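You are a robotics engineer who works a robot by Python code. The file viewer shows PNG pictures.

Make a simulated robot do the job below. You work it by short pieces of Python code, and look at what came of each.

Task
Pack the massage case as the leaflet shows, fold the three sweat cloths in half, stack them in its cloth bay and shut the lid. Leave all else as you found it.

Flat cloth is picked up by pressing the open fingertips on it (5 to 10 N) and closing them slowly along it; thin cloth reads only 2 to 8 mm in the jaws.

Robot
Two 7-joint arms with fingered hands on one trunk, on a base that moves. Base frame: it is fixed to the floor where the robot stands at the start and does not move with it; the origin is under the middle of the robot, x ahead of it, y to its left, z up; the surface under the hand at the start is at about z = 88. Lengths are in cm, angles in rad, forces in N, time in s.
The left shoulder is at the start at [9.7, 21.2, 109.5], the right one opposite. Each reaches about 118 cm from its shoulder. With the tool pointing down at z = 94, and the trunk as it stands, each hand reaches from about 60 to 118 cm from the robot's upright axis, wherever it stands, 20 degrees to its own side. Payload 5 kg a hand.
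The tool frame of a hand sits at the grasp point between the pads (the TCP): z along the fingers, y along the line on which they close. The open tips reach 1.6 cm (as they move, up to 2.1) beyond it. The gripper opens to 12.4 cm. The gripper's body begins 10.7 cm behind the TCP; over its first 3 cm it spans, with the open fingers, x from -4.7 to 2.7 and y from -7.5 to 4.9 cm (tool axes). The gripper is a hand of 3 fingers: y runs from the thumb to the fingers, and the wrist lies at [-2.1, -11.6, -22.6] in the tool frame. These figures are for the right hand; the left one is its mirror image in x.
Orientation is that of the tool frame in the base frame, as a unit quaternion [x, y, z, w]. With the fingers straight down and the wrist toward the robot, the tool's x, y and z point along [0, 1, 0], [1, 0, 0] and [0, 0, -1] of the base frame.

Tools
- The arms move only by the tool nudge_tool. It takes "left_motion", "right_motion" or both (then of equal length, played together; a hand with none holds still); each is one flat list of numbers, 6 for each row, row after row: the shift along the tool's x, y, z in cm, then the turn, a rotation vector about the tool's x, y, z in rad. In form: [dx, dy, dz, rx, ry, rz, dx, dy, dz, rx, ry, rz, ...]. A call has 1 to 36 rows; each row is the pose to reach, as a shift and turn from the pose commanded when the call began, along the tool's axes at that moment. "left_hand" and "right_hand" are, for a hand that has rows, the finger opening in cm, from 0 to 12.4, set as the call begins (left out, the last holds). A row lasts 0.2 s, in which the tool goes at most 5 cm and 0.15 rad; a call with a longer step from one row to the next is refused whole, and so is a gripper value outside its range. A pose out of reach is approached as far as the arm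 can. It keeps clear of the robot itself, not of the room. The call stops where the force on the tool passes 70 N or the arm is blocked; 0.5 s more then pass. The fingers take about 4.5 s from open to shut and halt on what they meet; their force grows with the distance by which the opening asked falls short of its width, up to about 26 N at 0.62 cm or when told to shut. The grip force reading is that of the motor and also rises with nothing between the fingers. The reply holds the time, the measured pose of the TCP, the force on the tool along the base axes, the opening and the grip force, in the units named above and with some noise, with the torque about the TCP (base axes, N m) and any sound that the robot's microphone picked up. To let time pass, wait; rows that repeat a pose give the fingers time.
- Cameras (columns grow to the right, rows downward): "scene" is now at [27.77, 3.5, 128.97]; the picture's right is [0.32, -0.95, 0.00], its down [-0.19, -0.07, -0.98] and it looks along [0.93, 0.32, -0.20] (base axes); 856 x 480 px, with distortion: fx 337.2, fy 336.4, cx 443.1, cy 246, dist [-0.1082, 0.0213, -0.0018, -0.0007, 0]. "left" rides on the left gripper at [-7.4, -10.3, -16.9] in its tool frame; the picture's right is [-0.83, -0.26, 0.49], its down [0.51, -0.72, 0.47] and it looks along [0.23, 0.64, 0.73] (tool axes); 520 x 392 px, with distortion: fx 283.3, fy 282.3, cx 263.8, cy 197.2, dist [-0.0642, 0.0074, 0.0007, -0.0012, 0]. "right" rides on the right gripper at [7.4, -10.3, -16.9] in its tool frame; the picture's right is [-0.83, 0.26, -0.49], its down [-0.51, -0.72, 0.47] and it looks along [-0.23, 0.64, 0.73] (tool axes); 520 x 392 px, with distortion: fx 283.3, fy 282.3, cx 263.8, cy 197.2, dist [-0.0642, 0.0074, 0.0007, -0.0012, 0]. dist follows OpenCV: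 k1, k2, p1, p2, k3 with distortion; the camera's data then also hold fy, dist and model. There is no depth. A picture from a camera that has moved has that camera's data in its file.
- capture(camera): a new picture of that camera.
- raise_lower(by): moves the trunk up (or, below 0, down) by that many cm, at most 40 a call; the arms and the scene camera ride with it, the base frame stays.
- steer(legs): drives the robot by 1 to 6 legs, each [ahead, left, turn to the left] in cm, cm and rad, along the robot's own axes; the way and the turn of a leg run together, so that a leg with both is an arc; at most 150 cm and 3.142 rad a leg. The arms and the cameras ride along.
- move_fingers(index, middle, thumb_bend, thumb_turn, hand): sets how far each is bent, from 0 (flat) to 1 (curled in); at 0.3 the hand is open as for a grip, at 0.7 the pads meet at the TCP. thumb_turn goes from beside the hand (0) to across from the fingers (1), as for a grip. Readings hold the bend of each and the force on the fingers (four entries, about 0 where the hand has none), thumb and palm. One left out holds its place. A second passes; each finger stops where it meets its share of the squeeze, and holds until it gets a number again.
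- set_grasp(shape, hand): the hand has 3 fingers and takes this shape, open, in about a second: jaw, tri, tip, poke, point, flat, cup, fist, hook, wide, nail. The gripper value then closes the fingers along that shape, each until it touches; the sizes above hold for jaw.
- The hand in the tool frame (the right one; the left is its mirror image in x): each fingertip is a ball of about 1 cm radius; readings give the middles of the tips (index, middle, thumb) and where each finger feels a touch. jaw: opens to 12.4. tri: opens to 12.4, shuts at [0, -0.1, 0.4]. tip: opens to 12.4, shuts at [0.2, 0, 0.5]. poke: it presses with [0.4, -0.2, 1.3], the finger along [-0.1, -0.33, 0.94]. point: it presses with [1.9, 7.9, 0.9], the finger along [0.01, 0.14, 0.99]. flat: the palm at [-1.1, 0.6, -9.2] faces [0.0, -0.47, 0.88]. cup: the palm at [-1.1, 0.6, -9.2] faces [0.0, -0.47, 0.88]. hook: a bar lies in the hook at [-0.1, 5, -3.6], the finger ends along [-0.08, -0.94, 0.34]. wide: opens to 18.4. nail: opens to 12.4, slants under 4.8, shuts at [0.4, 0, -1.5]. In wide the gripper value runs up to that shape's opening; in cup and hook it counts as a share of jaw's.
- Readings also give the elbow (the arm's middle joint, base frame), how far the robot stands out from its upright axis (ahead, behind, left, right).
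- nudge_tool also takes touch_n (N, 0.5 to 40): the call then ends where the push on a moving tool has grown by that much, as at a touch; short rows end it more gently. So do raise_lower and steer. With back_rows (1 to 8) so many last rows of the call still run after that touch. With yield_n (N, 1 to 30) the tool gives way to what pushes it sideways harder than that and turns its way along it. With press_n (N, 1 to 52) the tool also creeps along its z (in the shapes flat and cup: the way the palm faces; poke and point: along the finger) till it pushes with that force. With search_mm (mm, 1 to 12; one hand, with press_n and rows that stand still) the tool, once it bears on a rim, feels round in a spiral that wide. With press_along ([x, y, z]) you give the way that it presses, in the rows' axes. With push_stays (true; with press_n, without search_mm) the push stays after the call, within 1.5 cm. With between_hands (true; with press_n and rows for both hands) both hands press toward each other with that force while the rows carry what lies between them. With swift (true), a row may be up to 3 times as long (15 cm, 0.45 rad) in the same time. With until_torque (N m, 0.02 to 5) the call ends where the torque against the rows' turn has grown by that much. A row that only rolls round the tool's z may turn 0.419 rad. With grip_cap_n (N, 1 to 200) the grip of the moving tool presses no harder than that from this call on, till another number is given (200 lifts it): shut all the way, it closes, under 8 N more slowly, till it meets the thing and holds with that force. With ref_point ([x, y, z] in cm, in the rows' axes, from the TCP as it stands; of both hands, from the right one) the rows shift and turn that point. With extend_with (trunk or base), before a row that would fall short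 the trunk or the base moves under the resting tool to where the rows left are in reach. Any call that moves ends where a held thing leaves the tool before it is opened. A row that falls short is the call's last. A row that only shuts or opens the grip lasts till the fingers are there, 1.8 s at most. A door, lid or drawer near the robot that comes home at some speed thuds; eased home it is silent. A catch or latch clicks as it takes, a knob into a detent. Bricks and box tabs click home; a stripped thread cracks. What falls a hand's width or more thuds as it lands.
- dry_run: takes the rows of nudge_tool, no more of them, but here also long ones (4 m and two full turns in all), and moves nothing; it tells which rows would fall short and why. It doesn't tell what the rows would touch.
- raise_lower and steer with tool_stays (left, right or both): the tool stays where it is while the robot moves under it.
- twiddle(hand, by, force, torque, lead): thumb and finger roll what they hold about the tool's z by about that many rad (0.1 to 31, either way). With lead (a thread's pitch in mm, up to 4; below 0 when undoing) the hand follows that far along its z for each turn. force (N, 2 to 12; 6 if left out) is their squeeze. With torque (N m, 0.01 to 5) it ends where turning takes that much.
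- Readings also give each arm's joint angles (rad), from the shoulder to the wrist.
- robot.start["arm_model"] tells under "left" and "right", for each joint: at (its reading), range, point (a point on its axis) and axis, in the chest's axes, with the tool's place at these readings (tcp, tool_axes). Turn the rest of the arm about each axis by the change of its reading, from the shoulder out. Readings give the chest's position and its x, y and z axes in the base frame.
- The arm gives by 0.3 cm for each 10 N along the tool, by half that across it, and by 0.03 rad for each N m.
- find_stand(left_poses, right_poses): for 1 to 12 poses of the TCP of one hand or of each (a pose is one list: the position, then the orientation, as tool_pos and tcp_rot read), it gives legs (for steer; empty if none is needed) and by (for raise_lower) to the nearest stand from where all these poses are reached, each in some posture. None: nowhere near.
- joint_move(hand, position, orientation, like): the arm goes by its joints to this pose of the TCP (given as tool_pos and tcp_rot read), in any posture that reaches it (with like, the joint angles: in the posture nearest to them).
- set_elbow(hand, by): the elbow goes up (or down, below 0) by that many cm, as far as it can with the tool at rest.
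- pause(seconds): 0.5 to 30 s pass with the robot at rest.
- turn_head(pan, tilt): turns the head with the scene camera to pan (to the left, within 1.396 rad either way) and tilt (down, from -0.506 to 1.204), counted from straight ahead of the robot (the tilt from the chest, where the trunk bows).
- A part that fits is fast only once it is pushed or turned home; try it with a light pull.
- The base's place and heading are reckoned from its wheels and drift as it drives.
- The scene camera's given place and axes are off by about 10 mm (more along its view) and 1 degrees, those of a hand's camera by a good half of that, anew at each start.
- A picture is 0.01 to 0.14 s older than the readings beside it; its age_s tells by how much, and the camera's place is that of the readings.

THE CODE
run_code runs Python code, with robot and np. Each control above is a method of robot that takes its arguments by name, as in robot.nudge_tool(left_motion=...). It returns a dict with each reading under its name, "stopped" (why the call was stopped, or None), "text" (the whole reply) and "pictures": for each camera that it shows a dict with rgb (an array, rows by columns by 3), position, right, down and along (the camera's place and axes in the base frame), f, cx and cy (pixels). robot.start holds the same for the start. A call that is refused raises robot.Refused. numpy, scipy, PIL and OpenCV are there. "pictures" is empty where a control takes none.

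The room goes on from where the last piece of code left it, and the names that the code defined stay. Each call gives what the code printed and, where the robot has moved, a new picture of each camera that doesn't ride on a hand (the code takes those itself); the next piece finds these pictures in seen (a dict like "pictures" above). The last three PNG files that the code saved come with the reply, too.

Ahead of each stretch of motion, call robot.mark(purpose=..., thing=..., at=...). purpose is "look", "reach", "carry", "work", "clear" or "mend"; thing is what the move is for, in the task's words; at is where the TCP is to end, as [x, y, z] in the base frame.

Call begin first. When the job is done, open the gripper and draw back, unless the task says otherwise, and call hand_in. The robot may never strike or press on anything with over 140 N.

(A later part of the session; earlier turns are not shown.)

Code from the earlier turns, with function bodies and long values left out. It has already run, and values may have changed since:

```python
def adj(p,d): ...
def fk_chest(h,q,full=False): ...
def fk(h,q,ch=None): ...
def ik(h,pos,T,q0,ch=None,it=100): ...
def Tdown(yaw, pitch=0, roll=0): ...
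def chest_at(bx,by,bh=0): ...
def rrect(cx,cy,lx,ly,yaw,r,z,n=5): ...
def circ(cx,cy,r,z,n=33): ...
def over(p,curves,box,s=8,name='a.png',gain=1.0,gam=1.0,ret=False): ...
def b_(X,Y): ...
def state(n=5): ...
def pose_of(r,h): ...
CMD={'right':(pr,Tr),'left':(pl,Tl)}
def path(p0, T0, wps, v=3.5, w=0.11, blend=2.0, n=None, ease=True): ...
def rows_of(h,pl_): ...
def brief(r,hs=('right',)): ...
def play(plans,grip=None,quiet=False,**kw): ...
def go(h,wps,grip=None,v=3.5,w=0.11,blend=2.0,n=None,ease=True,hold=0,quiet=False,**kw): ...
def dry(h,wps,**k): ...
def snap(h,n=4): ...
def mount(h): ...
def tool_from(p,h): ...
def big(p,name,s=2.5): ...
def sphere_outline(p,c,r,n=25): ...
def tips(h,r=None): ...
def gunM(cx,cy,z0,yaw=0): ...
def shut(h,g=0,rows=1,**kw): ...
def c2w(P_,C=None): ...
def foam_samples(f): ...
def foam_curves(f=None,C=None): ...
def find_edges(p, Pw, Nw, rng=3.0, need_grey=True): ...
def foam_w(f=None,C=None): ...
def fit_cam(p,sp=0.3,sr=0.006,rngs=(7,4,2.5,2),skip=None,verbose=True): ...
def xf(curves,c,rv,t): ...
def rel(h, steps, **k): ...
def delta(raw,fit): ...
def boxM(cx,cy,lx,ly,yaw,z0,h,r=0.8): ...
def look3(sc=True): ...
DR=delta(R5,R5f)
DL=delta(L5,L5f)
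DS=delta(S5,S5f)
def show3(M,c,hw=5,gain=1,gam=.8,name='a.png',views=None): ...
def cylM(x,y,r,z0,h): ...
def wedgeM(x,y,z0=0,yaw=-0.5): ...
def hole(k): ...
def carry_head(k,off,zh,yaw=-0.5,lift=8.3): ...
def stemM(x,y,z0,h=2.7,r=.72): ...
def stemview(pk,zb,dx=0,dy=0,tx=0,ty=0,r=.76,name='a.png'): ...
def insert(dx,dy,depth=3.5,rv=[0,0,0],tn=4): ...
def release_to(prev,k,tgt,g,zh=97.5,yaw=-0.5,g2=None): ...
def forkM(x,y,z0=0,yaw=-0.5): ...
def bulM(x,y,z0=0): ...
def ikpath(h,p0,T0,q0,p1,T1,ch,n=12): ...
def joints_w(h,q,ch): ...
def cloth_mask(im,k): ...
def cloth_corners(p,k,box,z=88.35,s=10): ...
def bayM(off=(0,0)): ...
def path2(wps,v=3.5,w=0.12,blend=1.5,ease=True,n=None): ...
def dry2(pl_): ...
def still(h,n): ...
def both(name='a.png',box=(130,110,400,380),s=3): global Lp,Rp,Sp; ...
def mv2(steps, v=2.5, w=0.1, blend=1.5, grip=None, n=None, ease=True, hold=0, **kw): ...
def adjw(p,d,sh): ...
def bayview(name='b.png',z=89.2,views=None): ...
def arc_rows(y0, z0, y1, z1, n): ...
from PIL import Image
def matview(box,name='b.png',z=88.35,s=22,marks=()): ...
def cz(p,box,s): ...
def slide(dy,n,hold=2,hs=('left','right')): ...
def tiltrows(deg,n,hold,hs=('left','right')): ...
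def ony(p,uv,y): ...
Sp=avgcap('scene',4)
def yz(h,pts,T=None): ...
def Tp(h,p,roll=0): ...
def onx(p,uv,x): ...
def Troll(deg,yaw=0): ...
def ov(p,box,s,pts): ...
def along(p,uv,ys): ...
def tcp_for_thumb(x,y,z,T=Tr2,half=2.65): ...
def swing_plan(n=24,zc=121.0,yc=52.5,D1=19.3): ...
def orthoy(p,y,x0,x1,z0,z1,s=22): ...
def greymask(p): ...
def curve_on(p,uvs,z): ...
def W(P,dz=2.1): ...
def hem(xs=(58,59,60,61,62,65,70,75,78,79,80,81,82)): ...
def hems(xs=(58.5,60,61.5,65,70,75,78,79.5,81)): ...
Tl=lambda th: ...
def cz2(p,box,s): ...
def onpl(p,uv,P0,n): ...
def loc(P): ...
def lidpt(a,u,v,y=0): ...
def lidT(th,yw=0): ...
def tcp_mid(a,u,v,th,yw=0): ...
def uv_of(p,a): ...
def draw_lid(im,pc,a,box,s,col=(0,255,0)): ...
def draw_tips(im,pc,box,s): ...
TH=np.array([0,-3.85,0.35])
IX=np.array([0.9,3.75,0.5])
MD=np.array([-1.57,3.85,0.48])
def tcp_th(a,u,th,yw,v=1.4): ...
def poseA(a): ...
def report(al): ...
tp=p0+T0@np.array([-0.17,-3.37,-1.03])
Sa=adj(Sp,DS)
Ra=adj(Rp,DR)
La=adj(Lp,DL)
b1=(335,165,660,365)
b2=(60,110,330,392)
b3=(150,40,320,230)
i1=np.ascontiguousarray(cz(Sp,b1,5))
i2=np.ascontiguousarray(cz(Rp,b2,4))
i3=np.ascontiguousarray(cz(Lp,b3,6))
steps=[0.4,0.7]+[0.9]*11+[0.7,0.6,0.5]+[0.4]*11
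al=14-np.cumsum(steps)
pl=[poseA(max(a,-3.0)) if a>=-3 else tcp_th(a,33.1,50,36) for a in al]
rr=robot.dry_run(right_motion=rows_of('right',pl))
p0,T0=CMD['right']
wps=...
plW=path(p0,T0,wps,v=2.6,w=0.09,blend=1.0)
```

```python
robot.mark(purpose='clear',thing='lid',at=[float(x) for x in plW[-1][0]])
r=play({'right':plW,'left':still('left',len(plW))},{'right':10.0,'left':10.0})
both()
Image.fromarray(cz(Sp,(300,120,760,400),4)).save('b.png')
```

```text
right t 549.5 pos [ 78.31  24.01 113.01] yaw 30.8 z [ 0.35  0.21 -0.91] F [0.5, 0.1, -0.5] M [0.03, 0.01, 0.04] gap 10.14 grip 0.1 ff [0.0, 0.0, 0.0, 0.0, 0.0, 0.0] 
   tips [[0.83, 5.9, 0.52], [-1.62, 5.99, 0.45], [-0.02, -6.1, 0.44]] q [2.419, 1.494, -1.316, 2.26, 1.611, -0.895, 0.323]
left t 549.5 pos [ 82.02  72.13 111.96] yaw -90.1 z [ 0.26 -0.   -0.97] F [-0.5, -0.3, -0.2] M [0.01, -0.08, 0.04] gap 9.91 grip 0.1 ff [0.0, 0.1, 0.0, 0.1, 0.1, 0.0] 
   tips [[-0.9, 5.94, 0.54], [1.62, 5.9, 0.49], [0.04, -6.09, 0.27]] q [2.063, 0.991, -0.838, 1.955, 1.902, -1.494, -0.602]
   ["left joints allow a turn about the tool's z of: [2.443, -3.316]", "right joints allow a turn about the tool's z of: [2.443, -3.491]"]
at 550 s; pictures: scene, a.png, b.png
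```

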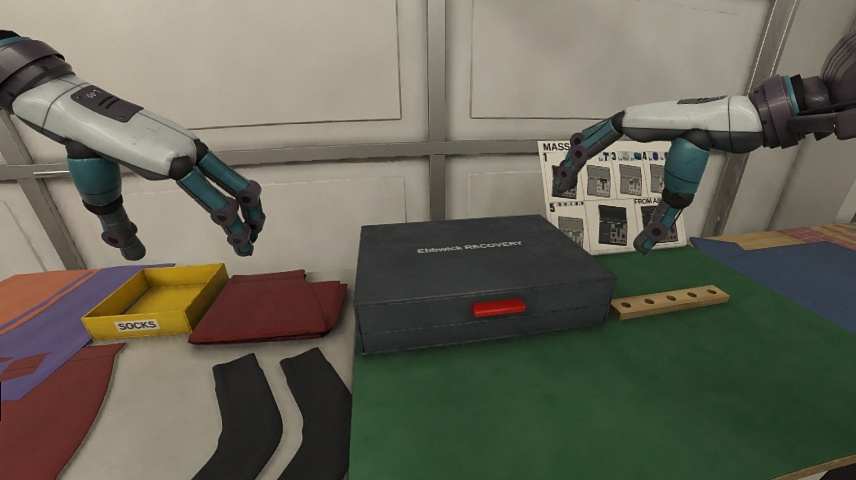

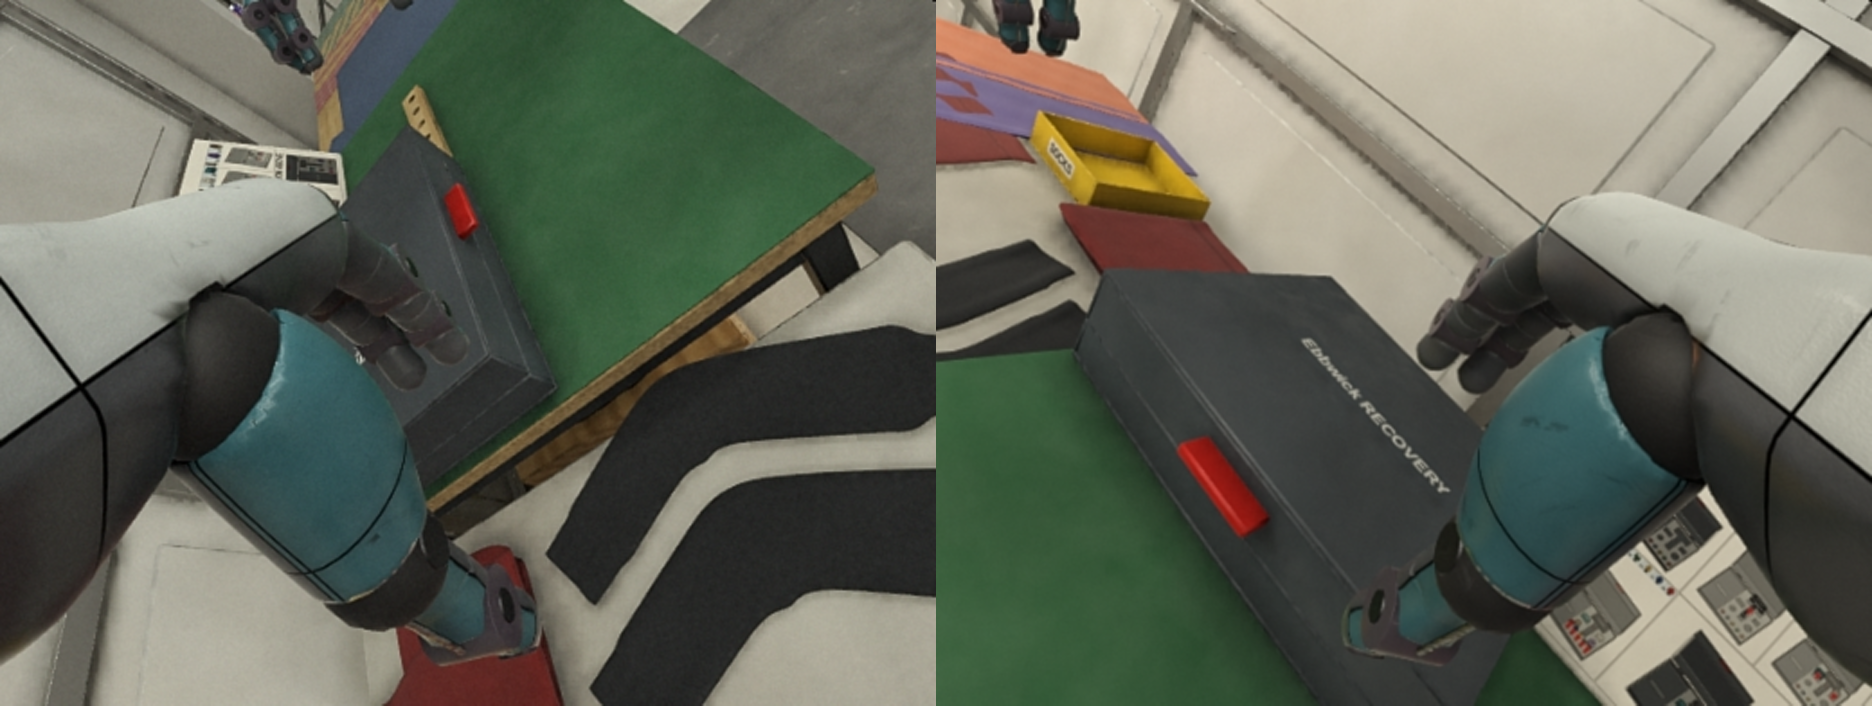

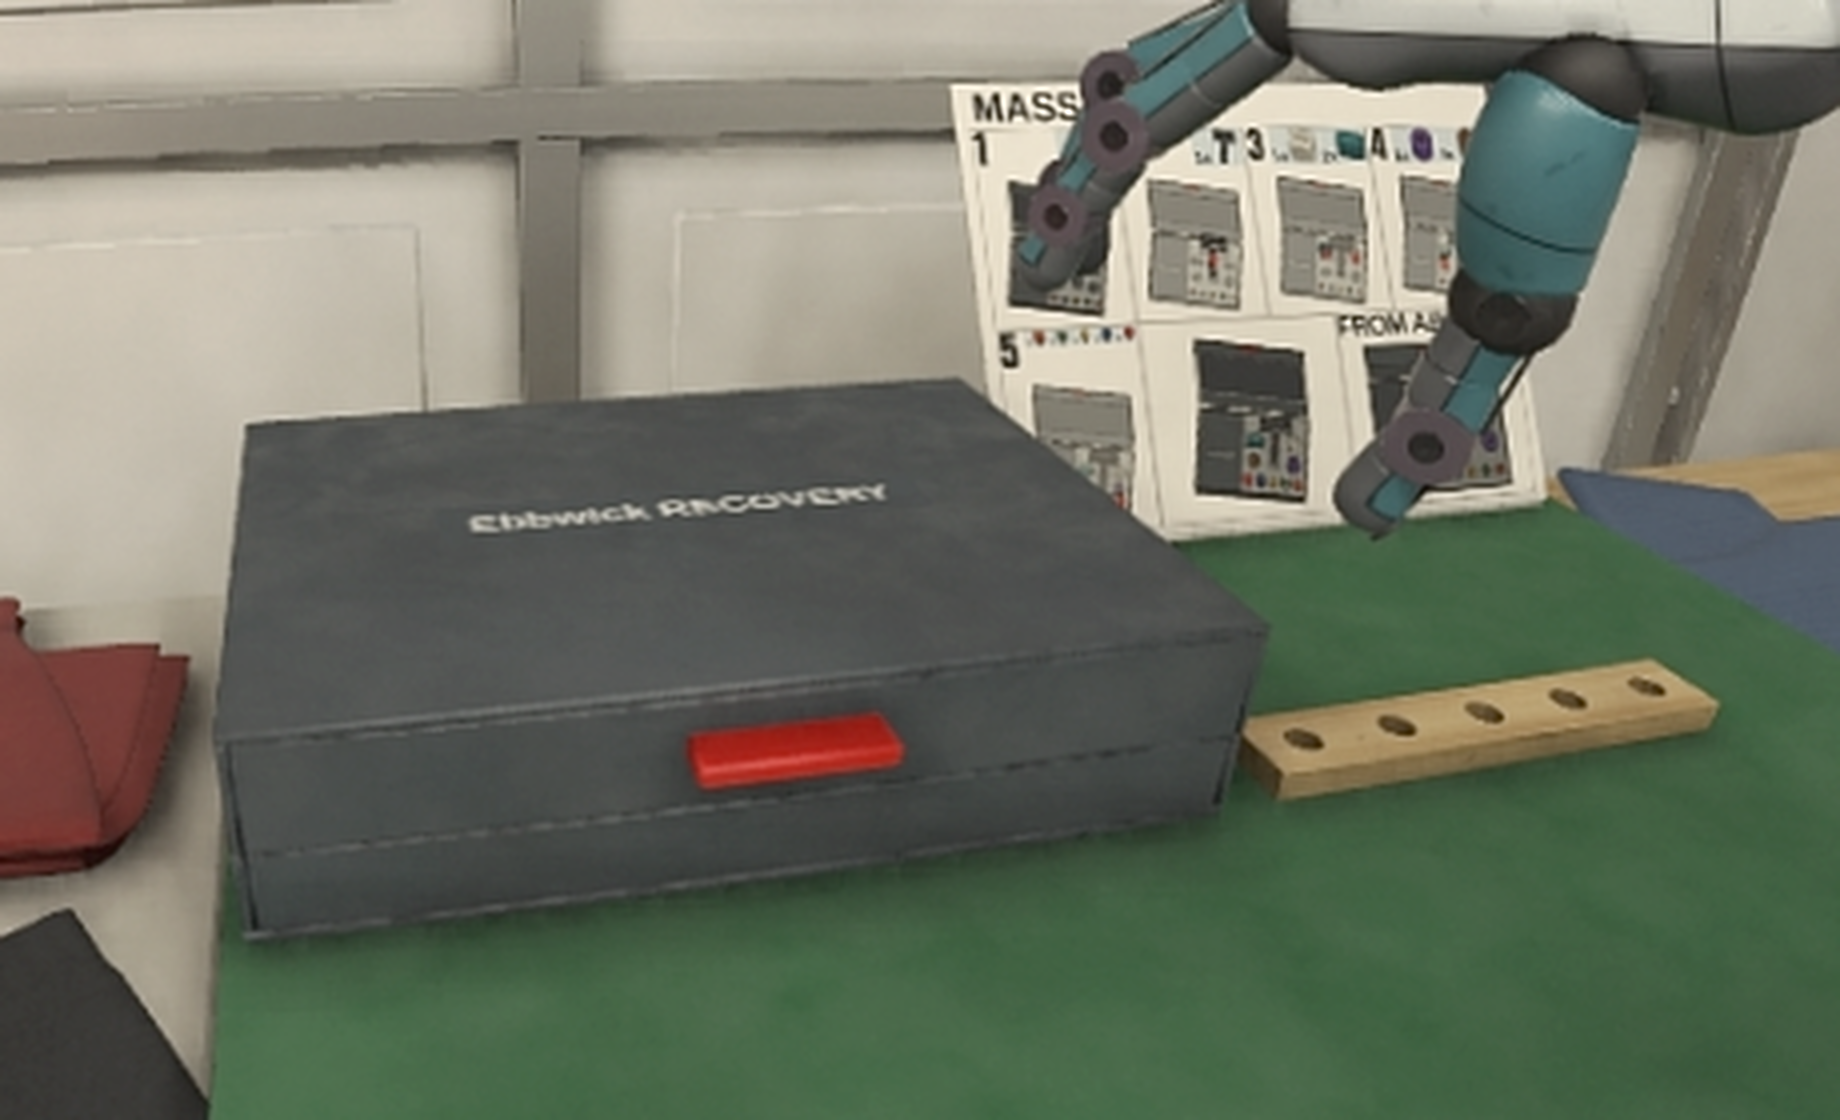

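Request:
hand_in()

```text
Handed in.
```

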